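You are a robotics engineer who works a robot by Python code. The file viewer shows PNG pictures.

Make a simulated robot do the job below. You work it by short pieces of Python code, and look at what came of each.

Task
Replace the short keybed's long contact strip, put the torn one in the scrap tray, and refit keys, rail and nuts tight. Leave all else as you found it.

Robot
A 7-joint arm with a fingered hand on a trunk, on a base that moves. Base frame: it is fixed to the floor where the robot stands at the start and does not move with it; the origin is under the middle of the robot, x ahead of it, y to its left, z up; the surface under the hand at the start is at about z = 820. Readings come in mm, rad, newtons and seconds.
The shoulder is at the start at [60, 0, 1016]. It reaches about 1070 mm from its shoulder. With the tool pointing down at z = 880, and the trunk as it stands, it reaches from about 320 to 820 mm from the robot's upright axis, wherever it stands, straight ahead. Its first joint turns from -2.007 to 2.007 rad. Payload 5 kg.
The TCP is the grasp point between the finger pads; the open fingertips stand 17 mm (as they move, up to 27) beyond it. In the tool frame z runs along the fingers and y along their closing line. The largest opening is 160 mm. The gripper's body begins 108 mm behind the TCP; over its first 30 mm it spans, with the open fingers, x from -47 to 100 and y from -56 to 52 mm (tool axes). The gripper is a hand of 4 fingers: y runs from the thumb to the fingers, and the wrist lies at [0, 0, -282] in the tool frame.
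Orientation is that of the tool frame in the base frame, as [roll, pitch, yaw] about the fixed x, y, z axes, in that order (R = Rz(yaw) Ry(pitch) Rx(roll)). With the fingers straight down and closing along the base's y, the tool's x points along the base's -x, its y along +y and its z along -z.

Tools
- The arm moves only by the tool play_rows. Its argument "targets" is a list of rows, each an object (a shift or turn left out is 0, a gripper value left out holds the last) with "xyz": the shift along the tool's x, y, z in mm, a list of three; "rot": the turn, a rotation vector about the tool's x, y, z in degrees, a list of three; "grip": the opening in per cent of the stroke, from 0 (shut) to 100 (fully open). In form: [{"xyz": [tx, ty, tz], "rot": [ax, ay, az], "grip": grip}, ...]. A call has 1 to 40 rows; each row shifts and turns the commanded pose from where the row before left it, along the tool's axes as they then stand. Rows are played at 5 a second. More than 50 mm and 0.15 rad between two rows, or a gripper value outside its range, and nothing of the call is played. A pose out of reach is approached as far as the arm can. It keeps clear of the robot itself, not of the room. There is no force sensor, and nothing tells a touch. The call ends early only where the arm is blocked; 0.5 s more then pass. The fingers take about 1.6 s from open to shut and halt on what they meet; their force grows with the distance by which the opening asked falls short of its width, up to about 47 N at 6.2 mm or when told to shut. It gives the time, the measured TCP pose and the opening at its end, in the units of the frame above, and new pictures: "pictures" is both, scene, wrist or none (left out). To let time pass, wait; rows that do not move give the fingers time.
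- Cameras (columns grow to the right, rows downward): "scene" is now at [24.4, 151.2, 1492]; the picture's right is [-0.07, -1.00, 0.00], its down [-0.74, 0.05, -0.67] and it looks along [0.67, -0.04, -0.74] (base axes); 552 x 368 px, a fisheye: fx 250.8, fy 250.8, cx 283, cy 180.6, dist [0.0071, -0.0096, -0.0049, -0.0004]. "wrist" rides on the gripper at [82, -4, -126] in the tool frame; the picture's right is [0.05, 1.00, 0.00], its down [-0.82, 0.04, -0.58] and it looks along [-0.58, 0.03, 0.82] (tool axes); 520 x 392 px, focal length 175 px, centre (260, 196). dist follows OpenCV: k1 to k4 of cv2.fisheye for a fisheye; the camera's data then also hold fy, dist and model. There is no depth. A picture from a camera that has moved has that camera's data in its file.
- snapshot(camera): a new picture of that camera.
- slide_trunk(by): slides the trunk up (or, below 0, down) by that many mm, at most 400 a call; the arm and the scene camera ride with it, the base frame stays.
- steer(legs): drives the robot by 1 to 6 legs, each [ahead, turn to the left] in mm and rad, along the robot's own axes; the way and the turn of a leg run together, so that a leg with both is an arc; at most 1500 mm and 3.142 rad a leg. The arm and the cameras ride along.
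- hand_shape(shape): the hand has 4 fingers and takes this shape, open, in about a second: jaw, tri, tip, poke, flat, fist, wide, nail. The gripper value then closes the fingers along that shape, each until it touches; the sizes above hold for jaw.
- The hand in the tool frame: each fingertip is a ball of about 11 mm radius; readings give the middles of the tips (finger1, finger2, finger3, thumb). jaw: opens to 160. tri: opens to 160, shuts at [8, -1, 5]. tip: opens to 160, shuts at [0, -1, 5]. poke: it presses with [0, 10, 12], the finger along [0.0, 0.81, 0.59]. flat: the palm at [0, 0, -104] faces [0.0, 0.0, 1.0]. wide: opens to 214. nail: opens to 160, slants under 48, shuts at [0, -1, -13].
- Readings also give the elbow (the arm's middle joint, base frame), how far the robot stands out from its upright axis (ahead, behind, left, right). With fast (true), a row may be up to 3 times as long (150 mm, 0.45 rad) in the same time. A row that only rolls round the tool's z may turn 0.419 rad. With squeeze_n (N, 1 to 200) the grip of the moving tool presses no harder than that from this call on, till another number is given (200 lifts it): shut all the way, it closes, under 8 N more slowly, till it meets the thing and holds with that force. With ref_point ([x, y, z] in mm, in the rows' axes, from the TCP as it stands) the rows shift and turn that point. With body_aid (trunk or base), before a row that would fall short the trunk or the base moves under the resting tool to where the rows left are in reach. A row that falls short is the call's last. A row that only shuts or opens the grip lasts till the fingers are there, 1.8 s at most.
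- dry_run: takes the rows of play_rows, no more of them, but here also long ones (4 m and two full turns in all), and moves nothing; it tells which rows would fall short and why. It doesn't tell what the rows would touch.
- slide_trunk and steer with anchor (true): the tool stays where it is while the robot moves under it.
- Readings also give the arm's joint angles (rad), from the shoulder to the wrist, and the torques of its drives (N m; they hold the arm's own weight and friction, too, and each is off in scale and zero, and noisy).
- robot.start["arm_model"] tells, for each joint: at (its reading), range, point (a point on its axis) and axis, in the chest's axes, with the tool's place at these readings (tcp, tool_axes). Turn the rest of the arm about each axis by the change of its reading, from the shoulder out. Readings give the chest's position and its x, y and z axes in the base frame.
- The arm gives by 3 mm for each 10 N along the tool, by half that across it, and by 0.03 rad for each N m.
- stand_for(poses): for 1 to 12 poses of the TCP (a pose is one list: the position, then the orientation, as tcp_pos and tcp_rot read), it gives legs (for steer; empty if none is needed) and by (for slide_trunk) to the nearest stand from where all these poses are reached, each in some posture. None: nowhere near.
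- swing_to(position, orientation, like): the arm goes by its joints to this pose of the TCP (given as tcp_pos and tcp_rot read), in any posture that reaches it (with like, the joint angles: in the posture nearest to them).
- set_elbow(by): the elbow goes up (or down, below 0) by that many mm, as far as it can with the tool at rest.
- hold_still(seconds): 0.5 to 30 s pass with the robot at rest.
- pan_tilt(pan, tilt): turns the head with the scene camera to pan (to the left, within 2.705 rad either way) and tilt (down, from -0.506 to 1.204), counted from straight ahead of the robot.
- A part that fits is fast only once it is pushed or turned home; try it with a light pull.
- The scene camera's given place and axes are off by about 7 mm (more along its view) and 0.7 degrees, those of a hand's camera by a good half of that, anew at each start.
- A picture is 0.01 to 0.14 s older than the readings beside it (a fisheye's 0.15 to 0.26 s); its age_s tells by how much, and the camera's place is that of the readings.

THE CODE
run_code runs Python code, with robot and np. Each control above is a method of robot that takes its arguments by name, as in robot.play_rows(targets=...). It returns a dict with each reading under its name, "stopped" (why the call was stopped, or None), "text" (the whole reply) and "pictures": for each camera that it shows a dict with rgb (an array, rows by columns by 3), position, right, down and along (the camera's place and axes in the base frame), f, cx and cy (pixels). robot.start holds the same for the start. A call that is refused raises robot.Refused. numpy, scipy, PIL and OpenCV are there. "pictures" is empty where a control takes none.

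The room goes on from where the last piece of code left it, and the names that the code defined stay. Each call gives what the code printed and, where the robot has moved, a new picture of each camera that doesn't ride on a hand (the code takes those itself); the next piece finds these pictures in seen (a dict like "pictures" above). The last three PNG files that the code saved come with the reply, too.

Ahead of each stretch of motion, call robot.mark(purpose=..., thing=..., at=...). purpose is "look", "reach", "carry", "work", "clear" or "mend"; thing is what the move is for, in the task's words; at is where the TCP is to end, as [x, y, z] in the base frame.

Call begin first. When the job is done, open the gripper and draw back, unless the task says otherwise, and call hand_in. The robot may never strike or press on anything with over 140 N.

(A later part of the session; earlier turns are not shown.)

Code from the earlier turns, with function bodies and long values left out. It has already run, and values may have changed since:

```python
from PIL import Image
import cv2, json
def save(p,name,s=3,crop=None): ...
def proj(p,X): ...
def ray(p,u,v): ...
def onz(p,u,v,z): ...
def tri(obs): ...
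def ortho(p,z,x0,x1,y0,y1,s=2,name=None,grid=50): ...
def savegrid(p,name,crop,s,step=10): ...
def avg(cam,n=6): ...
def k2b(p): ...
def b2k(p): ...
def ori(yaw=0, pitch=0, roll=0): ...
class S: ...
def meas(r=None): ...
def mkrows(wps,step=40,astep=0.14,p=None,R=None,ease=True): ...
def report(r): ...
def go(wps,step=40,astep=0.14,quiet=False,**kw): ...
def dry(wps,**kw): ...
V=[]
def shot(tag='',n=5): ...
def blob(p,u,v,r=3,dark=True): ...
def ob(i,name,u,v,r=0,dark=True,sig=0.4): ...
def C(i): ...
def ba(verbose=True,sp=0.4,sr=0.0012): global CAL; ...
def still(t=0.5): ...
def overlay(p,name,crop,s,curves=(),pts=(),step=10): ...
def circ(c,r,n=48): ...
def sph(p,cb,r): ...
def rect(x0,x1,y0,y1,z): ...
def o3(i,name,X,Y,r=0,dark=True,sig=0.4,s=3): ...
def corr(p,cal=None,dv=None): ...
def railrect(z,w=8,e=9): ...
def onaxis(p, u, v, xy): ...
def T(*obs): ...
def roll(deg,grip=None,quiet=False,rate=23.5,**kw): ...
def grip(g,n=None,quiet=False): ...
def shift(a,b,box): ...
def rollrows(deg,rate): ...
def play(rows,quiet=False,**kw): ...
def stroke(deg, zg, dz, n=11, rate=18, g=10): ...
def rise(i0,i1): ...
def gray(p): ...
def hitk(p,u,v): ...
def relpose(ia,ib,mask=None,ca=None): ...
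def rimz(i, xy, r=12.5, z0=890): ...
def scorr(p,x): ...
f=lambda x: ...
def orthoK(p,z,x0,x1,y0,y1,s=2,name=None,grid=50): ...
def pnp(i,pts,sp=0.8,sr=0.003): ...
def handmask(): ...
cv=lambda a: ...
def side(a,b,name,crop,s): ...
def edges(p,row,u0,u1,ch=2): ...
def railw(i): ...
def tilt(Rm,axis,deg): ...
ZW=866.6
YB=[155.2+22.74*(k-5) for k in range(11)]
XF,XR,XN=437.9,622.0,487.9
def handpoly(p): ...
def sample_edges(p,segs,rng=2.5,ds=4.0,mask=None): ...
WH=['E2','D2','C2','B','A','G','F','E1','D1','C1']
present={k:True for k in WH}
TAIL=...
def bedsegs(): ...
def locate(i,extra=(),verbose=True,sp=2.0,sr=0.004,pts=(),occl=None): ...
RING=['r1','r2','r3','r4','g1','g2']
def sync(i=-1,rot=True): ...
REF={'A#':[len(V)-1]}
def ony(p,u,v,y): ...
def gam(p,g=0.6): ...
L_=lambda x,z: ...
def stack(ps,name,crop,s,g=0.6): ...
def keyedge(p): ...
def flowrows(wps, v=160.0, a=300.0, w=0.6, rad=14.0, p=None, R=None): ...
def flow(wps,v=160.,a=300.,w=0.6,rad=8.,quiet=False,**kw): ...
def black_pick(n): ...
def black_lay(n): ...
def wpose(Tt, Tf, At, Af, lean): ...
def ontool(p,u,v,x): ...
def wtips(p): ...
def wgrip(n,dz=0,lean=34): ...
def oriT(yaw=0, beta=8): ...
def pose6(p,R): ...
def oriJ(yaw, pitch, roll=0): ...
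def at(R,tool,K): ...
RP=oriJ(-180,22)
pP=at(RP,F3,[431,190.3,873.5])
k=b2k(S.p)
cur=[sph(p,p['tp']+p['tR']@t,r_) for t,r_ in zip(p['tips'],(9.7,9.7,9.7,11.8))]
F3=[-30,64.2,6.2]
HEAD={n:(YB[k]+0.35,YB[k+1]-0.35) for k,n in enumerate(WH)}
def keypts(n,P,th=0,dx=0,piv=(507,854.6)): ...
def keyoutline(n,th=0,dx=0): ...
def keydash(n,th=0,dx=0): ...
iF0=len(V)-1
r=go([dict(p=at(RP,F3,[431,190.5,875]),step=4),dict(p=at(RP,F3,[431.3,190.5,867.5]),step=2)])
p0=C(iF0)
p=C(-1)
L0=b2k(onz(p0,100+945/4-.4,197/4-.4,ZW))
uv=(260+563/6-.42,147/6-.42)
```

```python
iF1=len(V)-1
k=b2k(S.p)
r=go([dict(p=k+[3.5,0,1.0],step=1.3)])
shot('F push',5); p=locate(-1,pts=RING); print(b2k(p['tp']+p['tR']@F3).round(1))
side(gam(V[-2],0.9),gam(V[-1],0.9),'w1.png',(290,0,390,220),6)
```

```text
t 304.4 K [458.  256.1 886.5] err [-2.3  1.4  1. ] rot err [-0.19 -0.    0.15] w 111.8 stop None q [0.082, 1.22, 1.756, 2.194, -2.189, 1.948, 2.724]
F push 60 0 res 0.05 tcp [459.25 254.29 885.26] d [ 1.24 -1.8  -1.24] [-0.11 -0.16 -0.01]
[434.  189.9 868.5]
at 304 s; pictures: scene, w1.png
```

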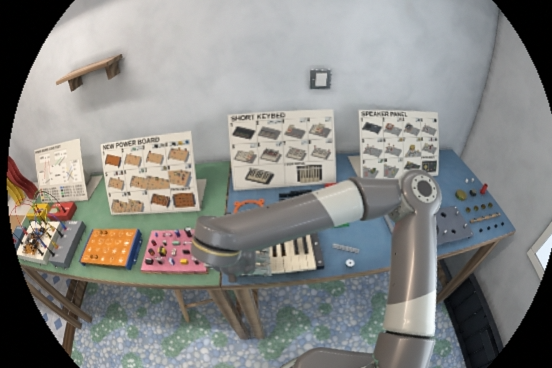

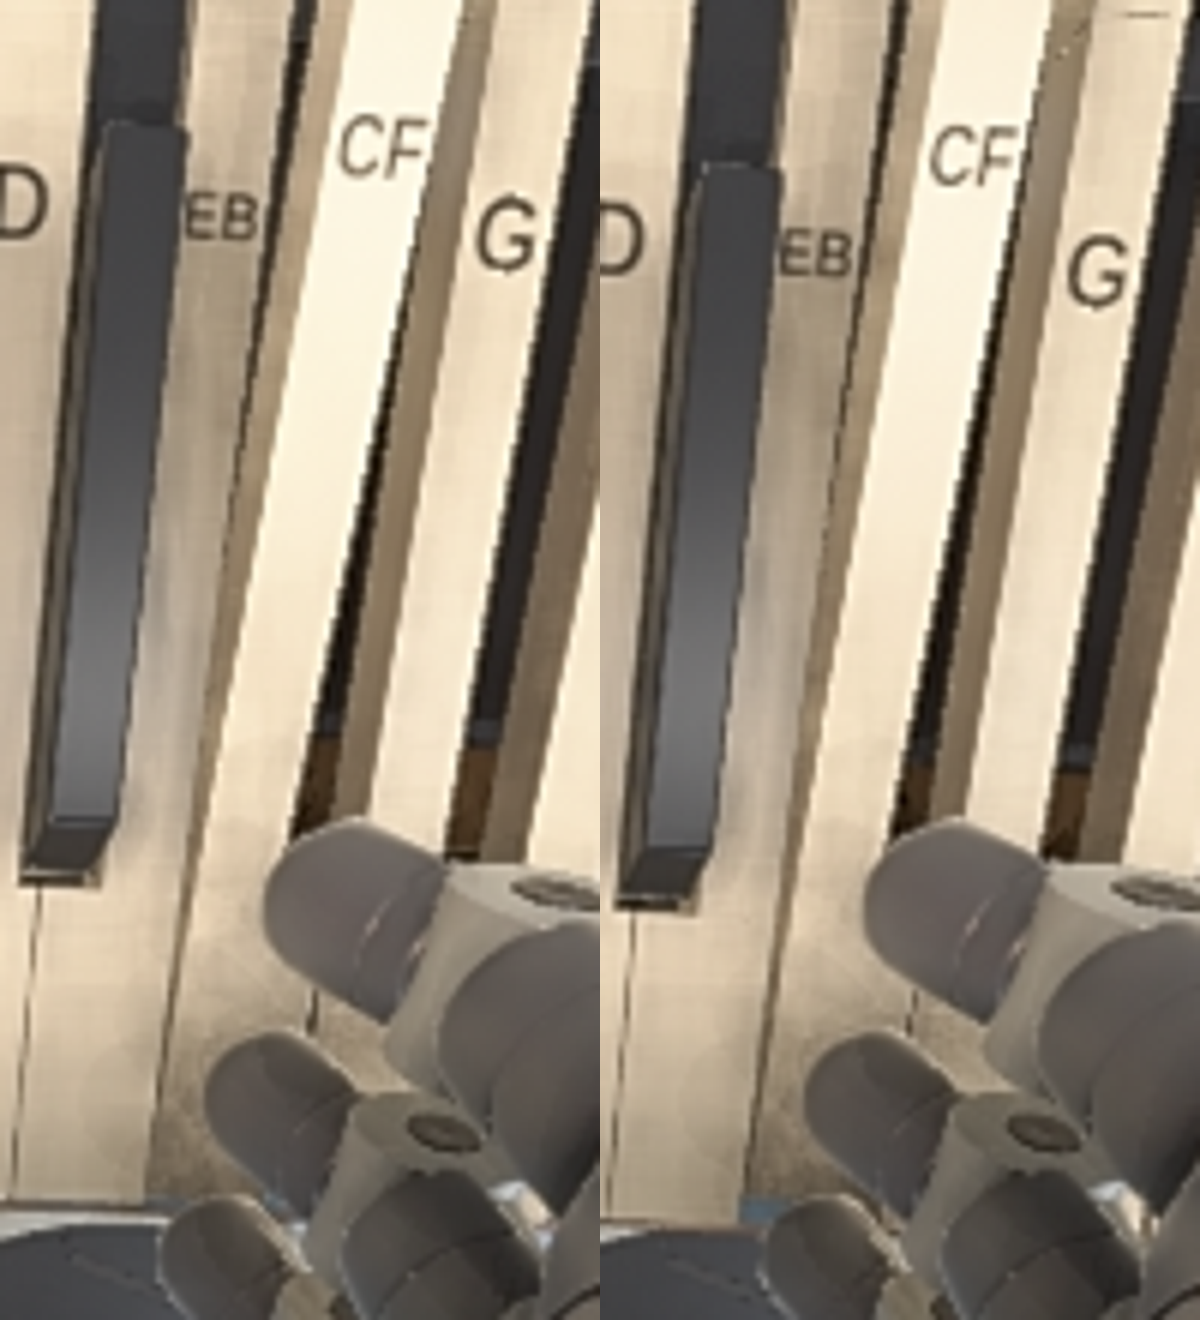

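```python
RJ=oriJ(-180,5,-2.5); F2=[0,19.4,5.7]
pJ=at(RJ,[0,0,5],[593,194.1,879.3]); print(pJ,[ (pJ+b2k(RJ@np.array(t))).round(1) for t in ([30,19.4,5.7],[0,19.4,5.7],[-30,19.4,5.7],[0,-21.8,4])])
k=b2k(S.p)
robot.mark(purpose='reach',thing='white key F',at=list(k2b(pJ)))
r=flow([dict(p=k+[0,0,6],v=12),dict(p=k+[0,0,32],v=80),dict(p=pJ+[0,0,32],R=RJ,g=12),dict(p=pJ+[0,0,15],v=60)],v=170,a=300,w=0.6,rad=5)
print(r['fingertips'])
shot('F jaw pre',5); p=locate(-1,pts=RING)
print([b2k(p['tp']+p['tR']@t).round(1) for t in p['tips']])
PV=(473,854.6)
def keyoutline(n,th=0,dx=0):
    h,t=HEAD[n],TAIL[n]
    return keypts(n,[[XF,h[0],ZW],[XF,h[1],ZW],[XN,h[1],ZW],[XN,t[1],ZW],[XR,t[1],ZW],[XR,t[0],ZW],[XN,t[0],ZW],[XN,h[0],ZW],[XF,h[0],ZW]],th,dx,PV)
overlay(gam(p,0.9),'w1.png',(180,110,340,300),7,[keyoutline('F',6.3,4.8)],step=20)
```

```text
[592.56 194.32 884.28] [array([622.9, 174.7, 882.1]), array([593. , 174.7, 879.4]), array([563.1, 174.7, 876.8]), array([593. , 215.9, 879.3])]
t 307.5 K [591.1 195.4 900. ] err [-1.5  1.1  0.7] rot err [-0.11 -0.39  0.1 ] w 20.3 stop None q [0.12, 1.216, 1.644, 1.677, -1.96, 1.974, 2.147]
[[30.0, 18.8, 6.0], [0.2, 18.2, 6.5], [-30.0, 18.6, 6.4], [0.0, -23.0, 4.1]]
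F jaw pre 83 4 res 0.16 tcp [590.03 194.76 900.16] d [-1.06 -0.66  0.16] [ 0.07 -0.21  0.02]
[array([620.4, 175.8, 898. ]), array([590.8, 176.3, 894.5]), array([560.8, 175.8, 891.7]), array([590.5, 217.6, 895.1])]
at 307 s; pictures: scene, w1.png
```

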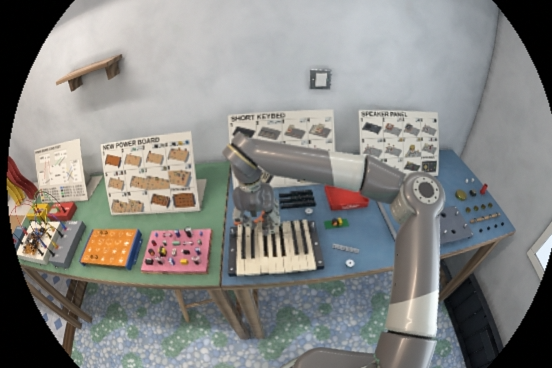

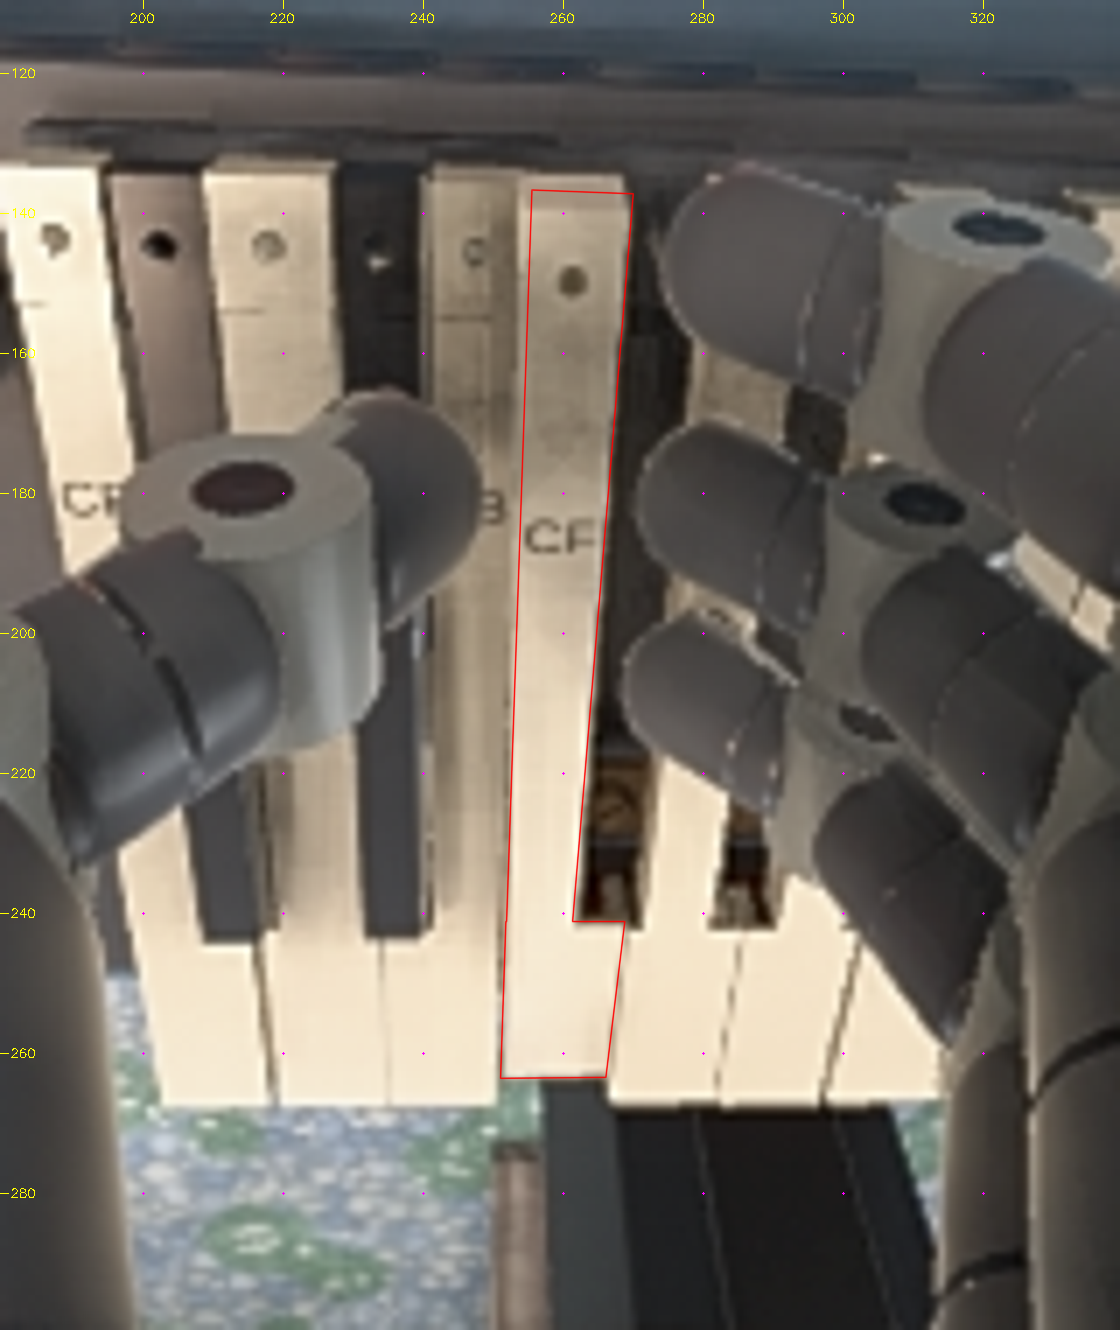

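```python
pJ=at(RJ,[0,-1.2,5.7],[592,194.9,879.2]); print(pJ)
sync(-1,rot=True)
r=flow([dict(p=pJ,R=RJ)],v=25,a=100)
shot('F jaw open',5); p=locate(-1,pts=RING); REF['F']=[len(V)-1]
print(b2k(p['tp'])-pJ,[b2k(p['tp']+p['tR']@t).round(1) for t in p['tips']])
overlay(gam(p,0.9),'w1.png',(180,100,340,300),7,[keyoutline('F',6.3,4.0)],step=20)
```

```text
[591.5  193.95 884.93]
t 308.8 K [591.9 194.9 885.2] err [0.4 1.  0.3] rot err [0.   0.24 0.23] w 19.5 stop None q [0.117, 1.236, 1.627, 1.677, -1.962, 1.953, 2.154]
F jaw open 82 3 res 0.11 tcp [592.16 194.68 885.13] d [ 0.29 -0.25 -0.07] [ 0.06 -0.12 -0.08]
[0.66 0.73 0.2 ] [array([622.6, 174. , 882.7]), array([592.2, 174.9, 878.9]), array([562.5, 174.8, 877.7]), array([592.9, 217.2, 880.3])]
at 309 s; pictures: scene, w1.png
```

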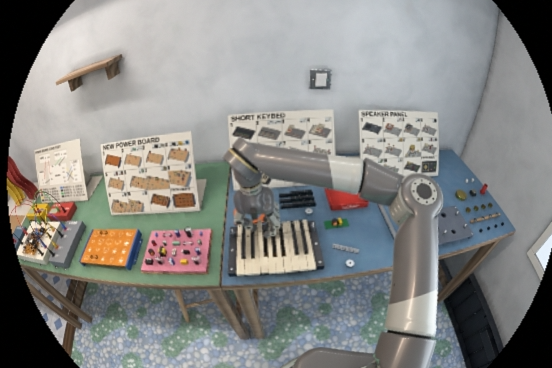

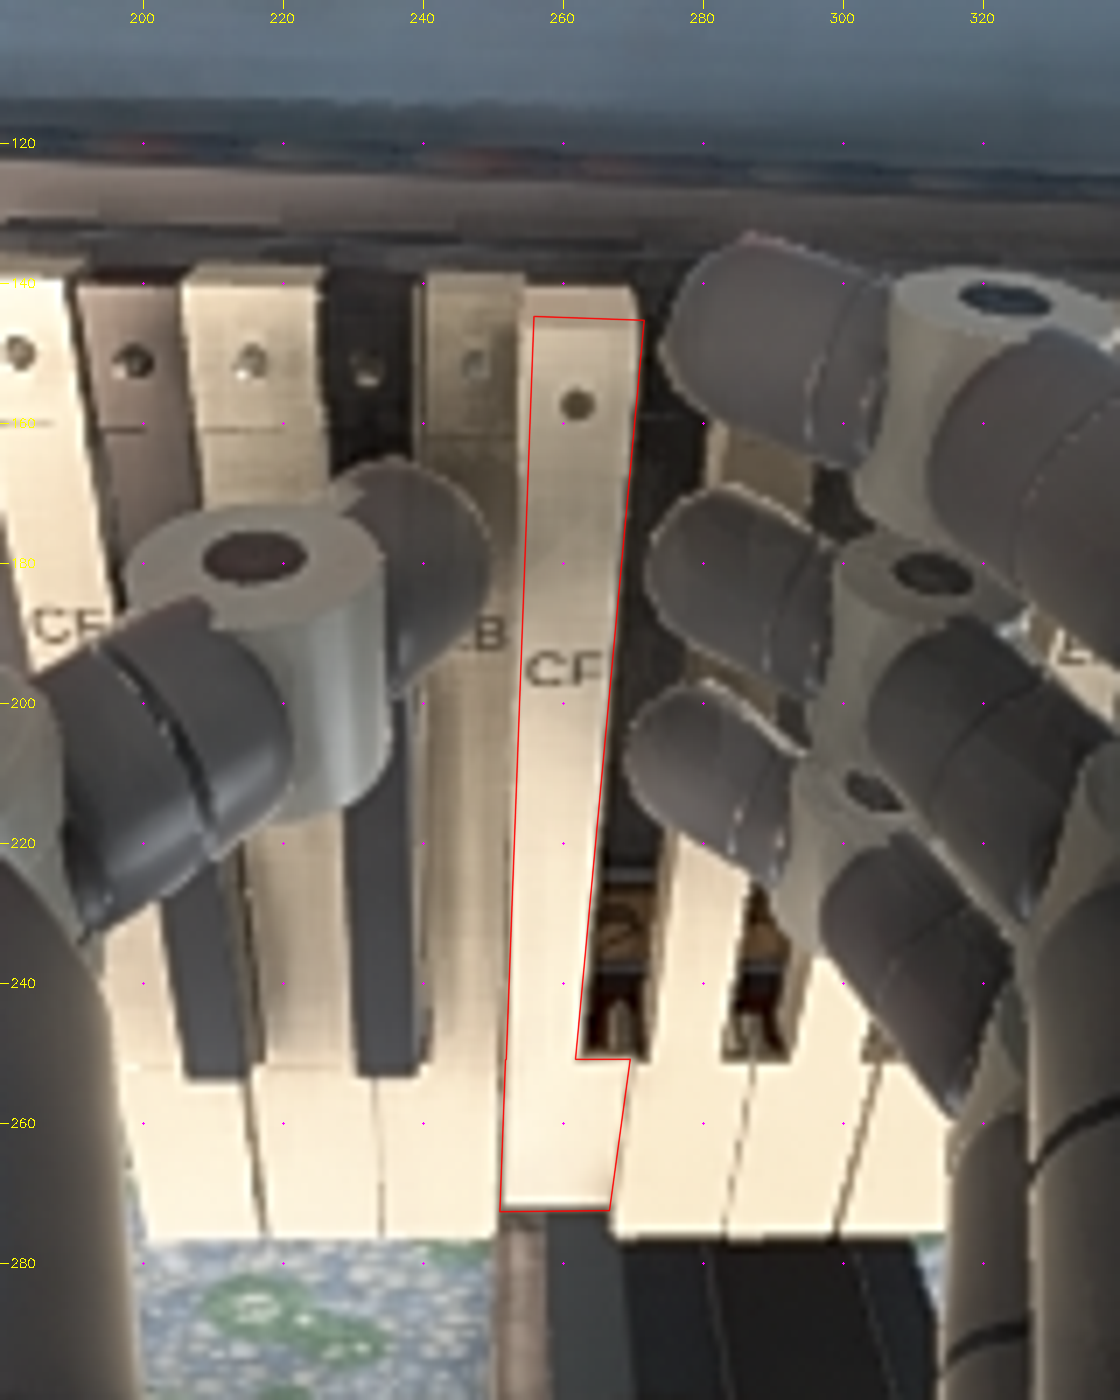

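```python
r=play([{'grip':0}]+[{}]*3,squeeze_n=15); print(r['fingertips'])
shot('F jaw grip',5); p=locate(-1,pts=RING); REF['F'].append(len(V)-1)
k=b2k(S.p)
robot.mark(purpose='work',thing='white key F',at=list(k2b(k+[0,0,24])))
r=go([dict(p=k+[0,0,8],step=2.0)]); print(r['fingertips'])
shot('F jaw up8',5); p=locate(-1,pts=RING)
ims=[np.array(Image.fromarray(gam(q,0.9)['rgb']).crop((225,125,305,290)).resize((80*7,165*7),Image.BICUBIC)) for q in V[-3:]]
Image.fromarray(np.hstack(ims)).save('w1.png')
```

```text
t 310.3 K [592.4 195.5 883.5] err [ 0.9  1.5 -1.4] rot err [0.   0.24 0.23] w 11.2 stop None q [0.117, 1.236, 1.625, 1.677, -1.962, 1.953, 2.154]
[[30.5, 13.9, 6.1], [0.8, 13.9, 6.3], [-30.8, 14.7, 6.6], [0.8, -16.3, 2.9]]
F jaw grip 75 3 res 0.1 tcp [592.45 194.52 884.48] d [ 0.07 -0.96  0.98] [-0.06 -0.29  0.01]
t 311.4 K [593.2 195.6 892.1] err [ 1.7  1.7 -0.8] rot err [-0.05  0.19  0.11] w 10.4 stop None q [0.115, 1.232, 1.642, 1.667, -1.972, 1.979, 2.136]
[[30.5, 13.9, 6.1], [0.8, 13.9, 6.3], [-30.8, 14.7, 6.6], [0.8, -16.3, 2.9]]
F jaw up8 77 4 res 0.1 tcp [592.7  194.86 893.2 ] d [-0.48 -0.76  1.1 ] [ 0.   -0.31  0.18]
at 311 s; pictures: scene, w1.png
```

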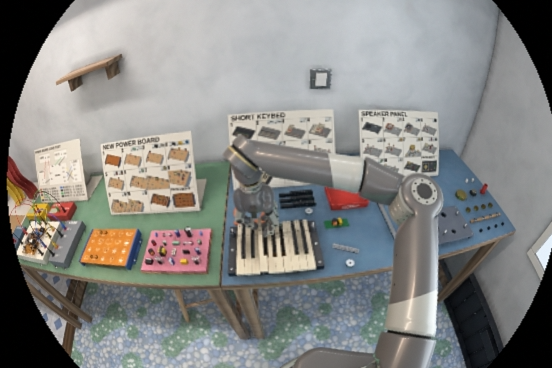

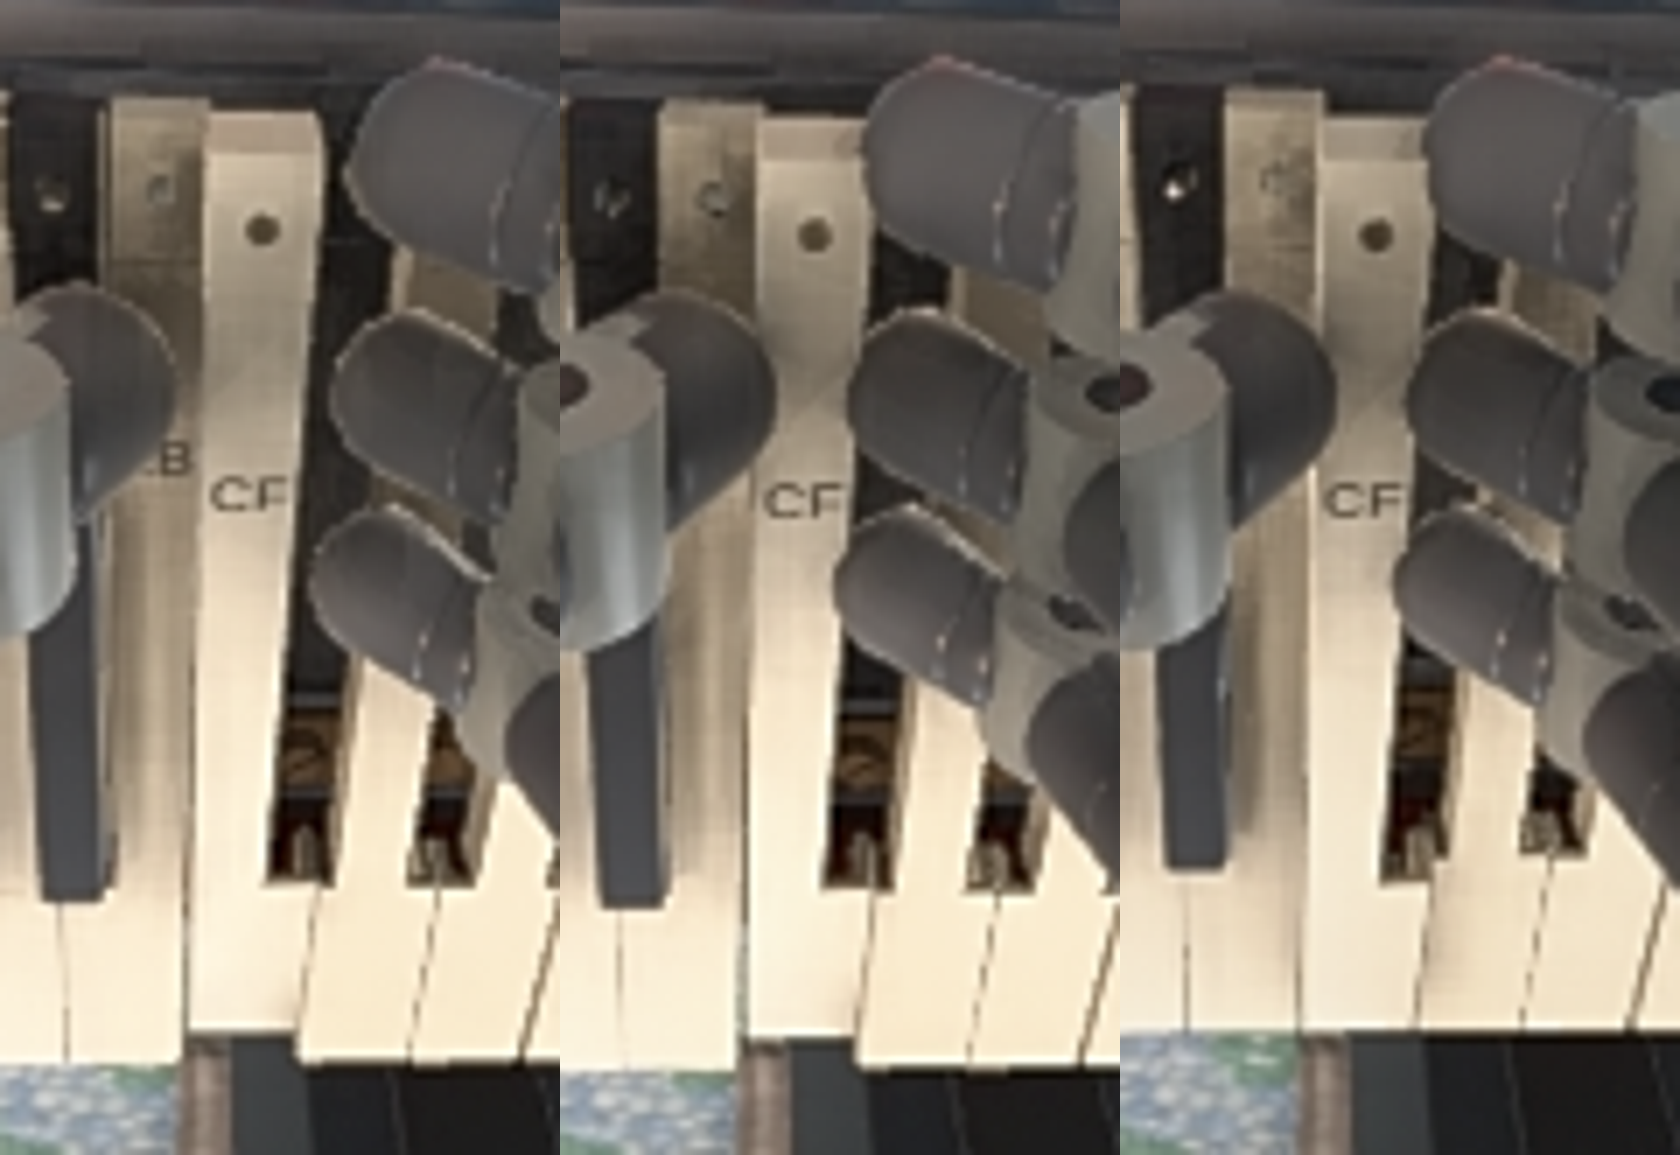

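```python
PW={'F':(584,-222),'B':(584,-180),'A':(642,-298),'G':(562,-138)}
RL={'F':oriJ(-180,-1.3,-2.5)}
k=b2k(S.p)
robot.mark(purpose='carry',thing='white key F',at=list(k2b([*PW['F'],838.5])))
r=flow([dict(p=k+[0,0,14],v=25),dict(p=k+[0,0,36],v=80),dict(p=[*PW['F'],905],R=RL['F']),dict(p=[*PW['F'],846],v=70)],v=200,a=220,w=0.5,rad=6)
shot('F over table',5); p=C(-1)
print(S.last['fingertips'])
Image.fromarray(cv2.resize(gam(V[-1],0.8)['rgb'],None,fx=2.5,fy=2.5,interpolation=cv2.INTER_CUBIC)).save('w1.png')
```

```text
t 317.7 K [ 583.5 -220.8  845.5] err [-0.5  1.2 -0.5] rot err [0.06 0.42 0.05] w 9.5 stop None q [0.859, 1.269, 1.562, 1.682, -1.915, 1.916, 1.419]
[[29.9, 13.1, 6.7], [0.2, 13.9, 7.0], [-30.3, 12.9, 6.6], [-0.2, -16.9, 4.3]]
at 318 s; pictures: scene, w1.png
```

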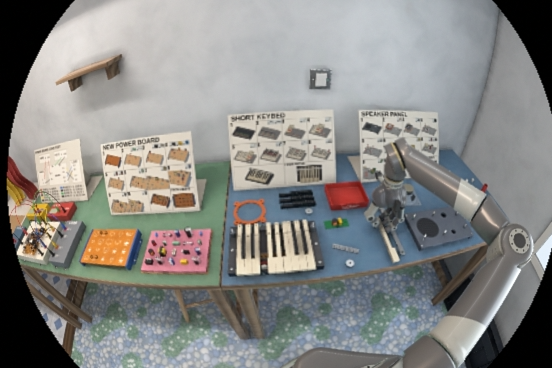

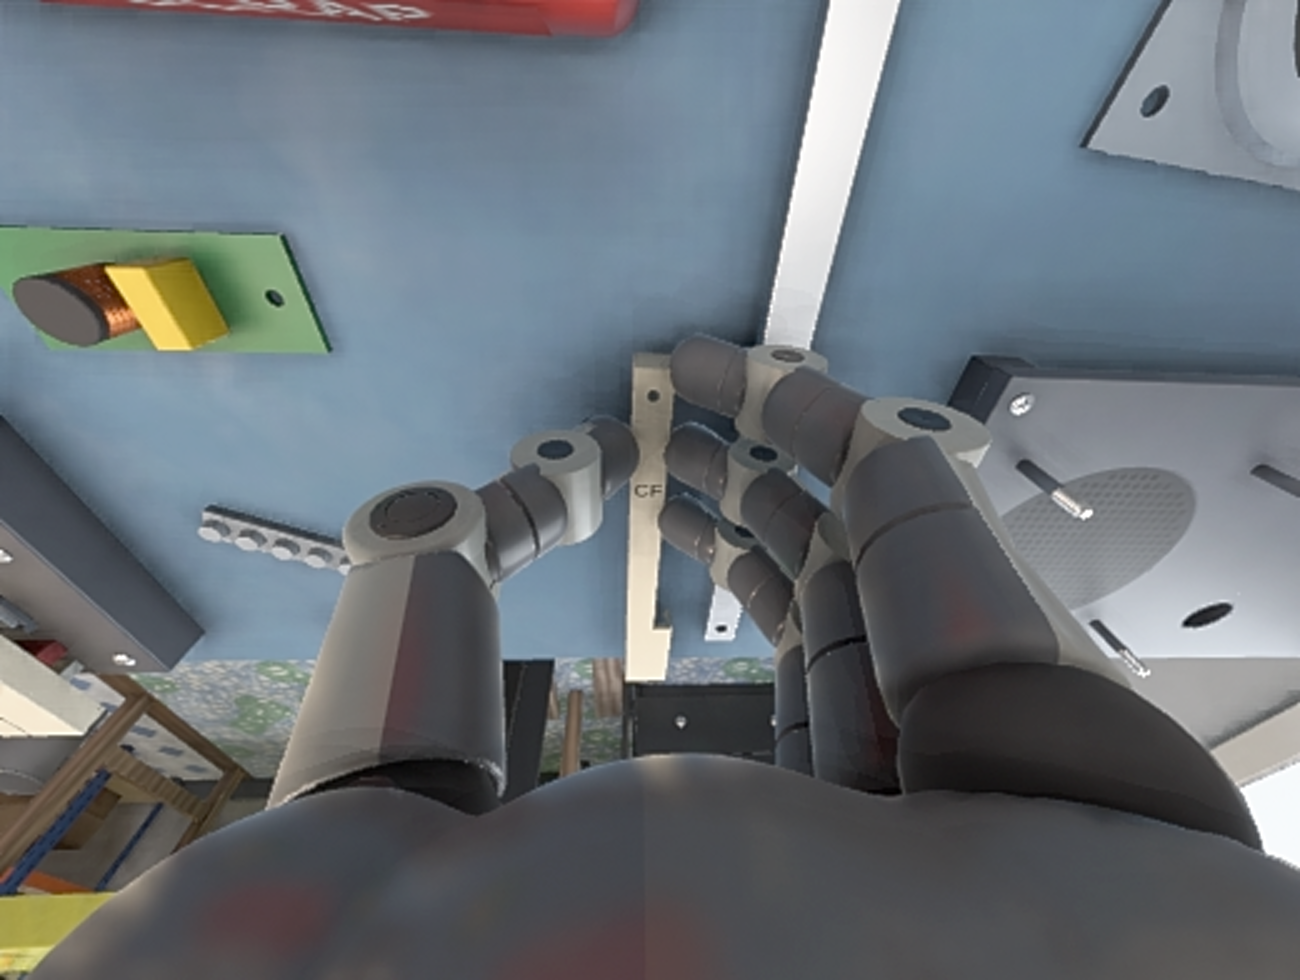

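```python
r=go([dict(p=[*PW['F'],838.7],step=3.0)]); shot('F down',3)
robot.mark(purpose='clear',thing='white key F',at=list(k2b([*PW['F'],880])))
grip(12); shot('F rel',5); REF['F'].append(len(V)-1)
side(gam(V[-2],0.9),gam(V[-1],0.9),'w2.png',(220,120,320,290),6)
RP0=oriJ(0,22); F1=[30,64.2,6.2]
pP=at(RP0,F1,[431,120.0,873.5]); print(pP)
robot.mark(purpose='reach',thing='white key B',at=list(k2b(pP)))
wps=[dict(p=[*PW['F'],880],v=110),dict(p=[560,-170,935],R=oriJ(-145,0)),dict(p=[510,-60,945],R=oriJ(-72,8),g=70),dict(p=pP+[-1,0,36],R=RP0),dict(p=pP+[-1,0,9],v=70)]
dry(wps,step=200,astep=0.5)
r=flow(wps,v=220,a=350,w=0.72)
shot('B press pre',5); p=locate(-1,pts=RING); print(b2k(p['tp']+p['tR']@F1).round(1),r['fingertips'])
cur=[sph(p,p['tp']+p['tR']@t,r_) for t,r_ in zip(p['tips'],(9.7,9.7,9.7,11.8))]
overlay(gam(p,0.8),'w1.png',(160,100,460,300),5,cur+[keyoutline('B')],step=20)
```

```text
t 318.5 K [ 583.2 -220.   840.3] err [-0.8  2.   1.6] rot err [0.06 0.3  0.05] w 9.5 stop None q [0.862, 1.276, 1.557, 1.689, -1.916, 1.906, 1.428]
t 319.8 K [ 582.7 -220.2  840.1] err [-1.3  1.8  1.4] rot err [ 0.17  0.36 -0.01] w 18.8 stop None q [0.862, 1.276, 1.557, 1.691, -1.916, 1.906, 1.428]
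   tips [0.7, 17.3, 6.7] [-0.1, -20.8, 3.2] tq [-1.44, -25.42, 8.11, -1.12, 0.15, -0.08, 0.24]
[456.49  55.8  890.49]
10 every row is in reach
fingertips at the last pose, as now bent (base frame): [[379.0, 220.0, 884.0], [406.0, 229.0, 894.0], [432.0, 238.0, 906.0], [418.0, 191.0, 898.0]]
t 327.1 K [455.3  59.1 900.5] err [-0.2  3.3  1. ] rot err [ 0.24  0.46 -0.04] w 110.4 stop None q [0.808, 1.08, 1.913, 2.449, -1.845, 1.569, -0.625]
B press pre 107 2 res 0.11 tcp [458.48  59.6  900.58] d [3.23 0.55 0.08] [-0.18  0.12  0.06]
[432.8 123.8 883.9] [[29.1, 66.3, 7.4], [-0.4, 66.1, 7.5], [-30.2, 67.5, 6.3], [-0.6, -67.1, 5.5]]
at 327 s; pictures: scene, w2.png, w1.png
```

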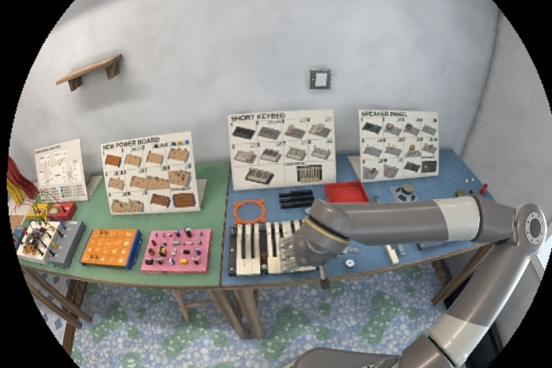

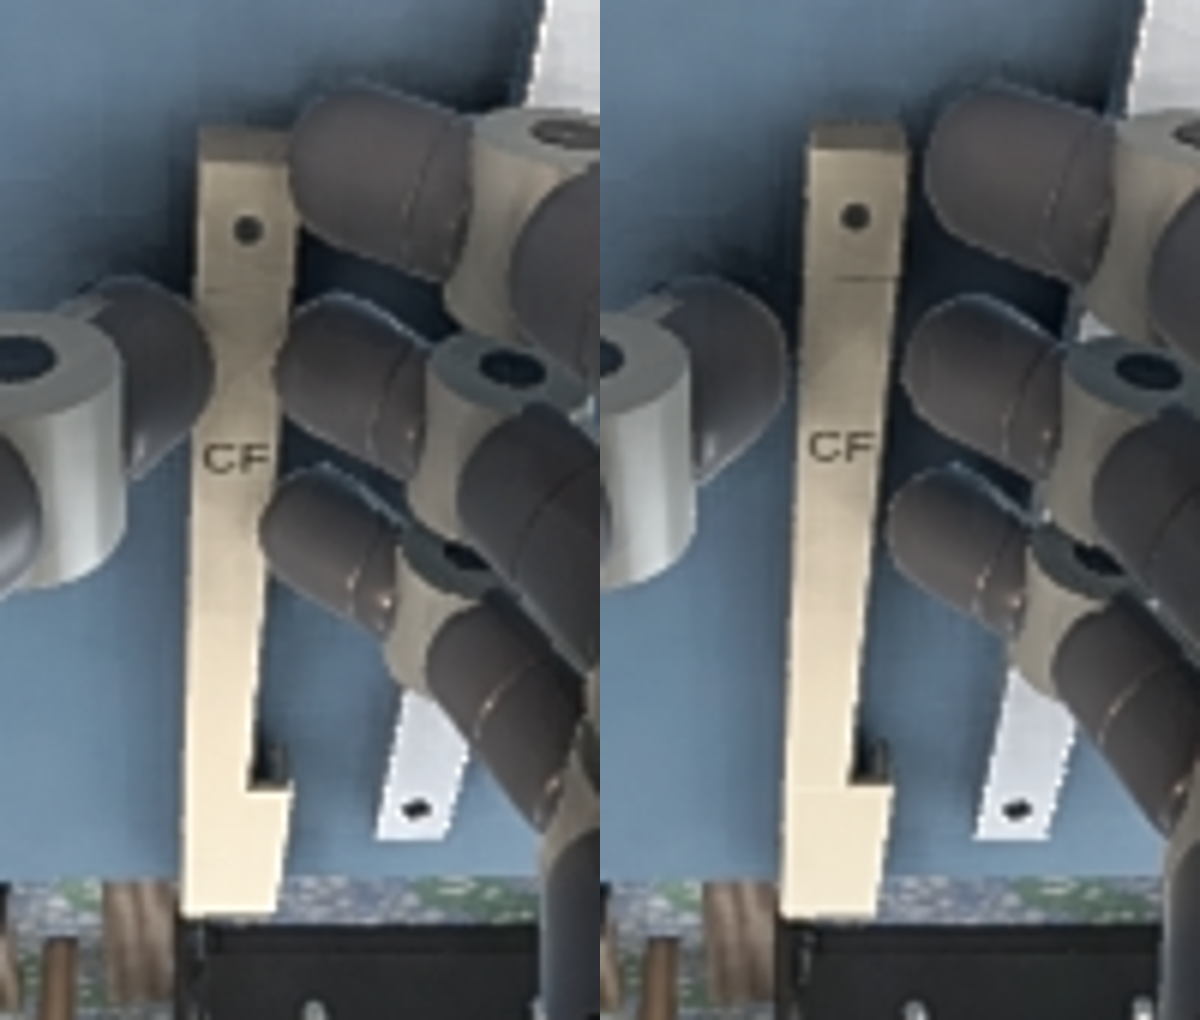

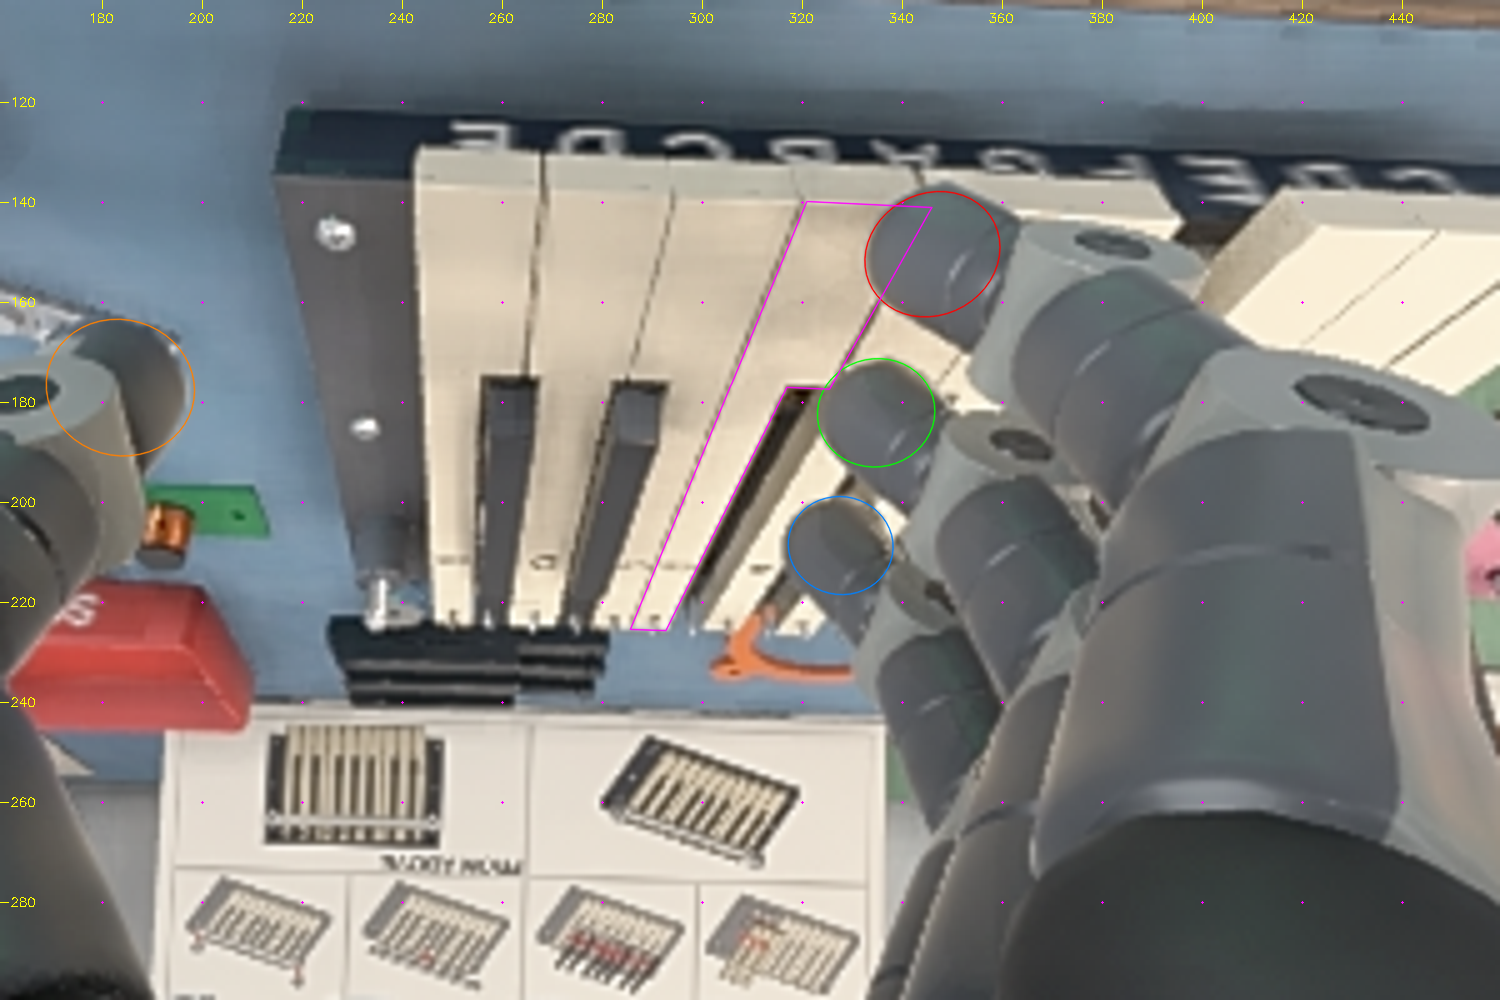

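```python
F1=[30,66.4,6.8]
robot.mark(purpose='work',thing='white key B',at=list(k2b(at(RP0,F1,[434.3,120.5,868.5]))))
sync(-1,rot=False)
r=flow([dict(p=at(RP0,F1,[430.6,120.5,876]),v=25),dict(p=at(RP0,F1,[430.6,120.5,868]),v=10)],a=100,rad=1)
present['B']=False
shot('B press1',5); p=locate(-1,pts=RING); print(b2k(p['tp']+p['tR']@F1).round(1))
overlay(gam(p,0.9),'w1.png',(260,125,380,255),9,[keyoutline('B',9,1.0),keyoutline('B',6.3,0)],step=20)
```

```text
t 328.8 K [454.2  52.3 885.9] err [-1.7 -1.8  0.4] rot err [ 0.35  0.46 -0.12] w 110.4 stop None q [0.822, 1.103, 1.881, 2.473, -1.88, 1.555, -0.614]
B press1 52 4 res 0.1 tcp [456.87  52.28 885.8 ] d [ 2.69 -0.03 -0.1 ] [-0.13  0.17  0.2 ]
[431.3 118.7 868.8]
at 329 s; pictures: scene, w1.png
```

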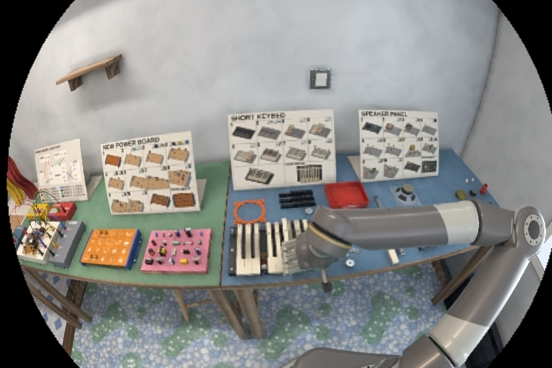

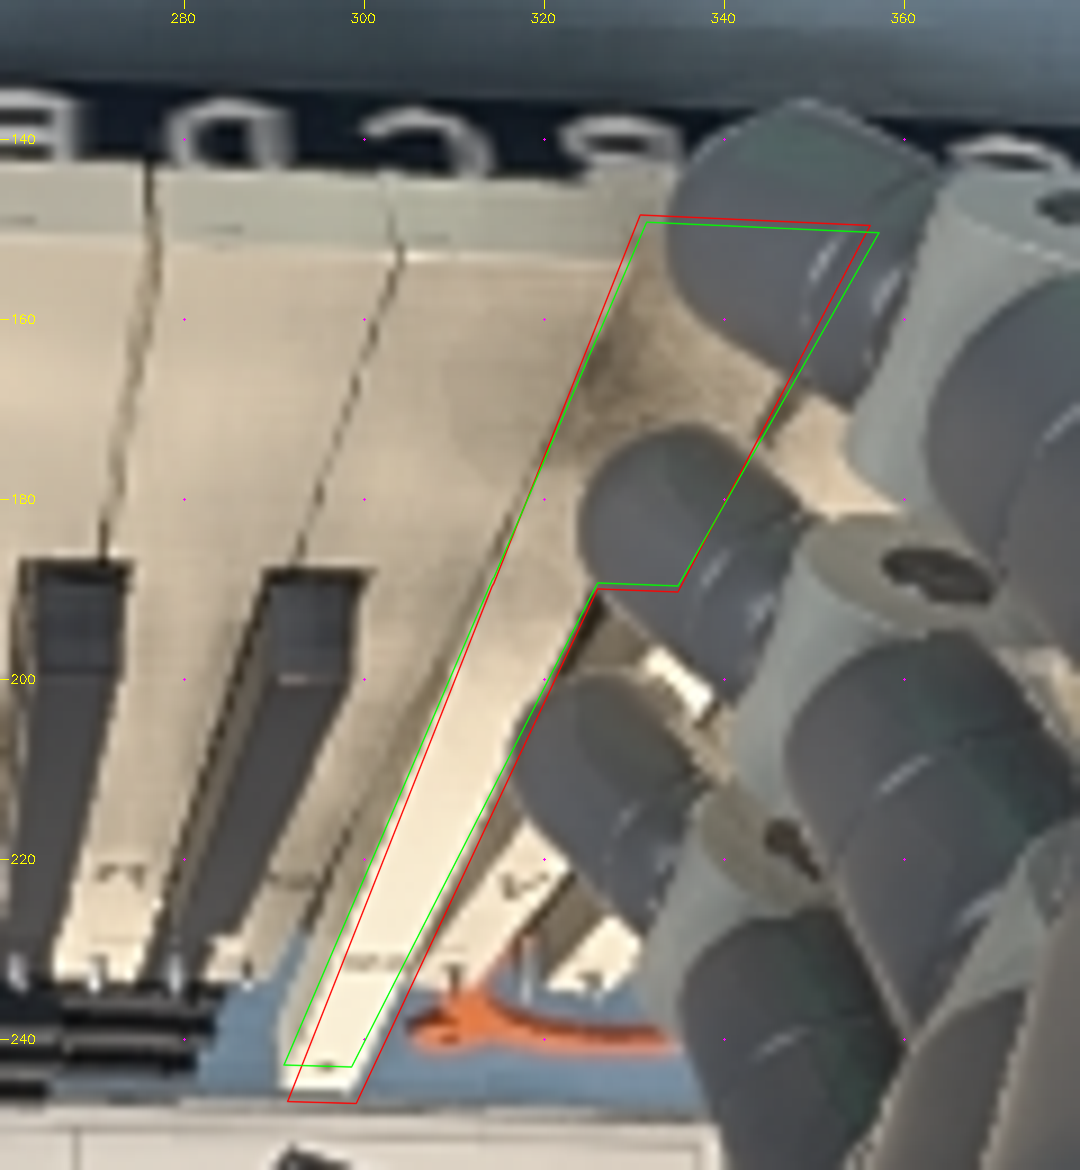

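```python
k=b2k(S.p)
r=go([dict(p=k+[3.8,0,0.5],step=1.3)])
shot('B push',5); p=locate(-1,pts=RING); print(b2k(p['tp']+p['tR']@F1).round(1))
overlay(gam(p,0.9),'w2.png',(260,125,380,255),9,[keyoutline('B',8,4.5)],step=20)
ok=b2k(p['tp']+p['tR']@F1)[0]>433.5
RJ0=oriJ(0,5,2.5); TJ=[0,-1.2,5.7]
pJ=at(RJ0,TJ,[592,116.2,879.2])
if ok:
    k=b2k(S.p)
    robot.mark(purpose='reach',thing='white key B',at=list(k2b(pJ)))
    r=flow([dict(p=k+[0,0,6],v=12),dict(p=k+[0,0,34],v=80),dict(p=pJ+[0,0,32],R=RJ0,g=12),dict(p=pJ+[0,0,15],v=60)],v=170,a=300,w=0.6,rad=5)
    shot('B jaw pre',5); p=locate(-1,pts=RING)
    print([b2k(p['tp']+p['tR']@t).round(1) for t in p['tips']])
    overlay(gam(p,0.9),'w1.png',(180,10,340,220),6,[keyoutline('B',6.3,4.0)],step=20)
```

```text
t 329.6 K [458.   52.7 885.8] err [-1.7 -1.4 -0.2] rot err [ 0.3   0.51 -0.14] w 110.4 stop None q [0.819, 1.103, 1.876, 2.464, -1.88, 1.552, -0.62]
B push 53 4 res 0.11 tcp [460.15  52.09 885.84] d [ 2.19 -0.66  0.04] [0.03 0.06 0.25]
[434.6 118.5 868.9]
t 332.7 K [589.8 114.4 898.4] err [-1.7 -2.8 -1.5] rot err [-0.12  0.24 -0.27] w 18.7 stop None q [0.377, 1.093, 1.588, 1.785, -1.663, 1.691, -1.033]
B jaw pre 5 3 res 0.02 tcp [589.73 115.66 899.06] d [-0.06  1.28  0.66] [-0.02 -0.06  0.32]
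[array([560.5, 133.1, 892. ]), array([590.3, 131.6, 894.2]), array([620.2, 134.4, 897.3]), array([589.6,  96.2, 895.6])]
at 333 s; pictures: scene, w2.png, w1.png
```

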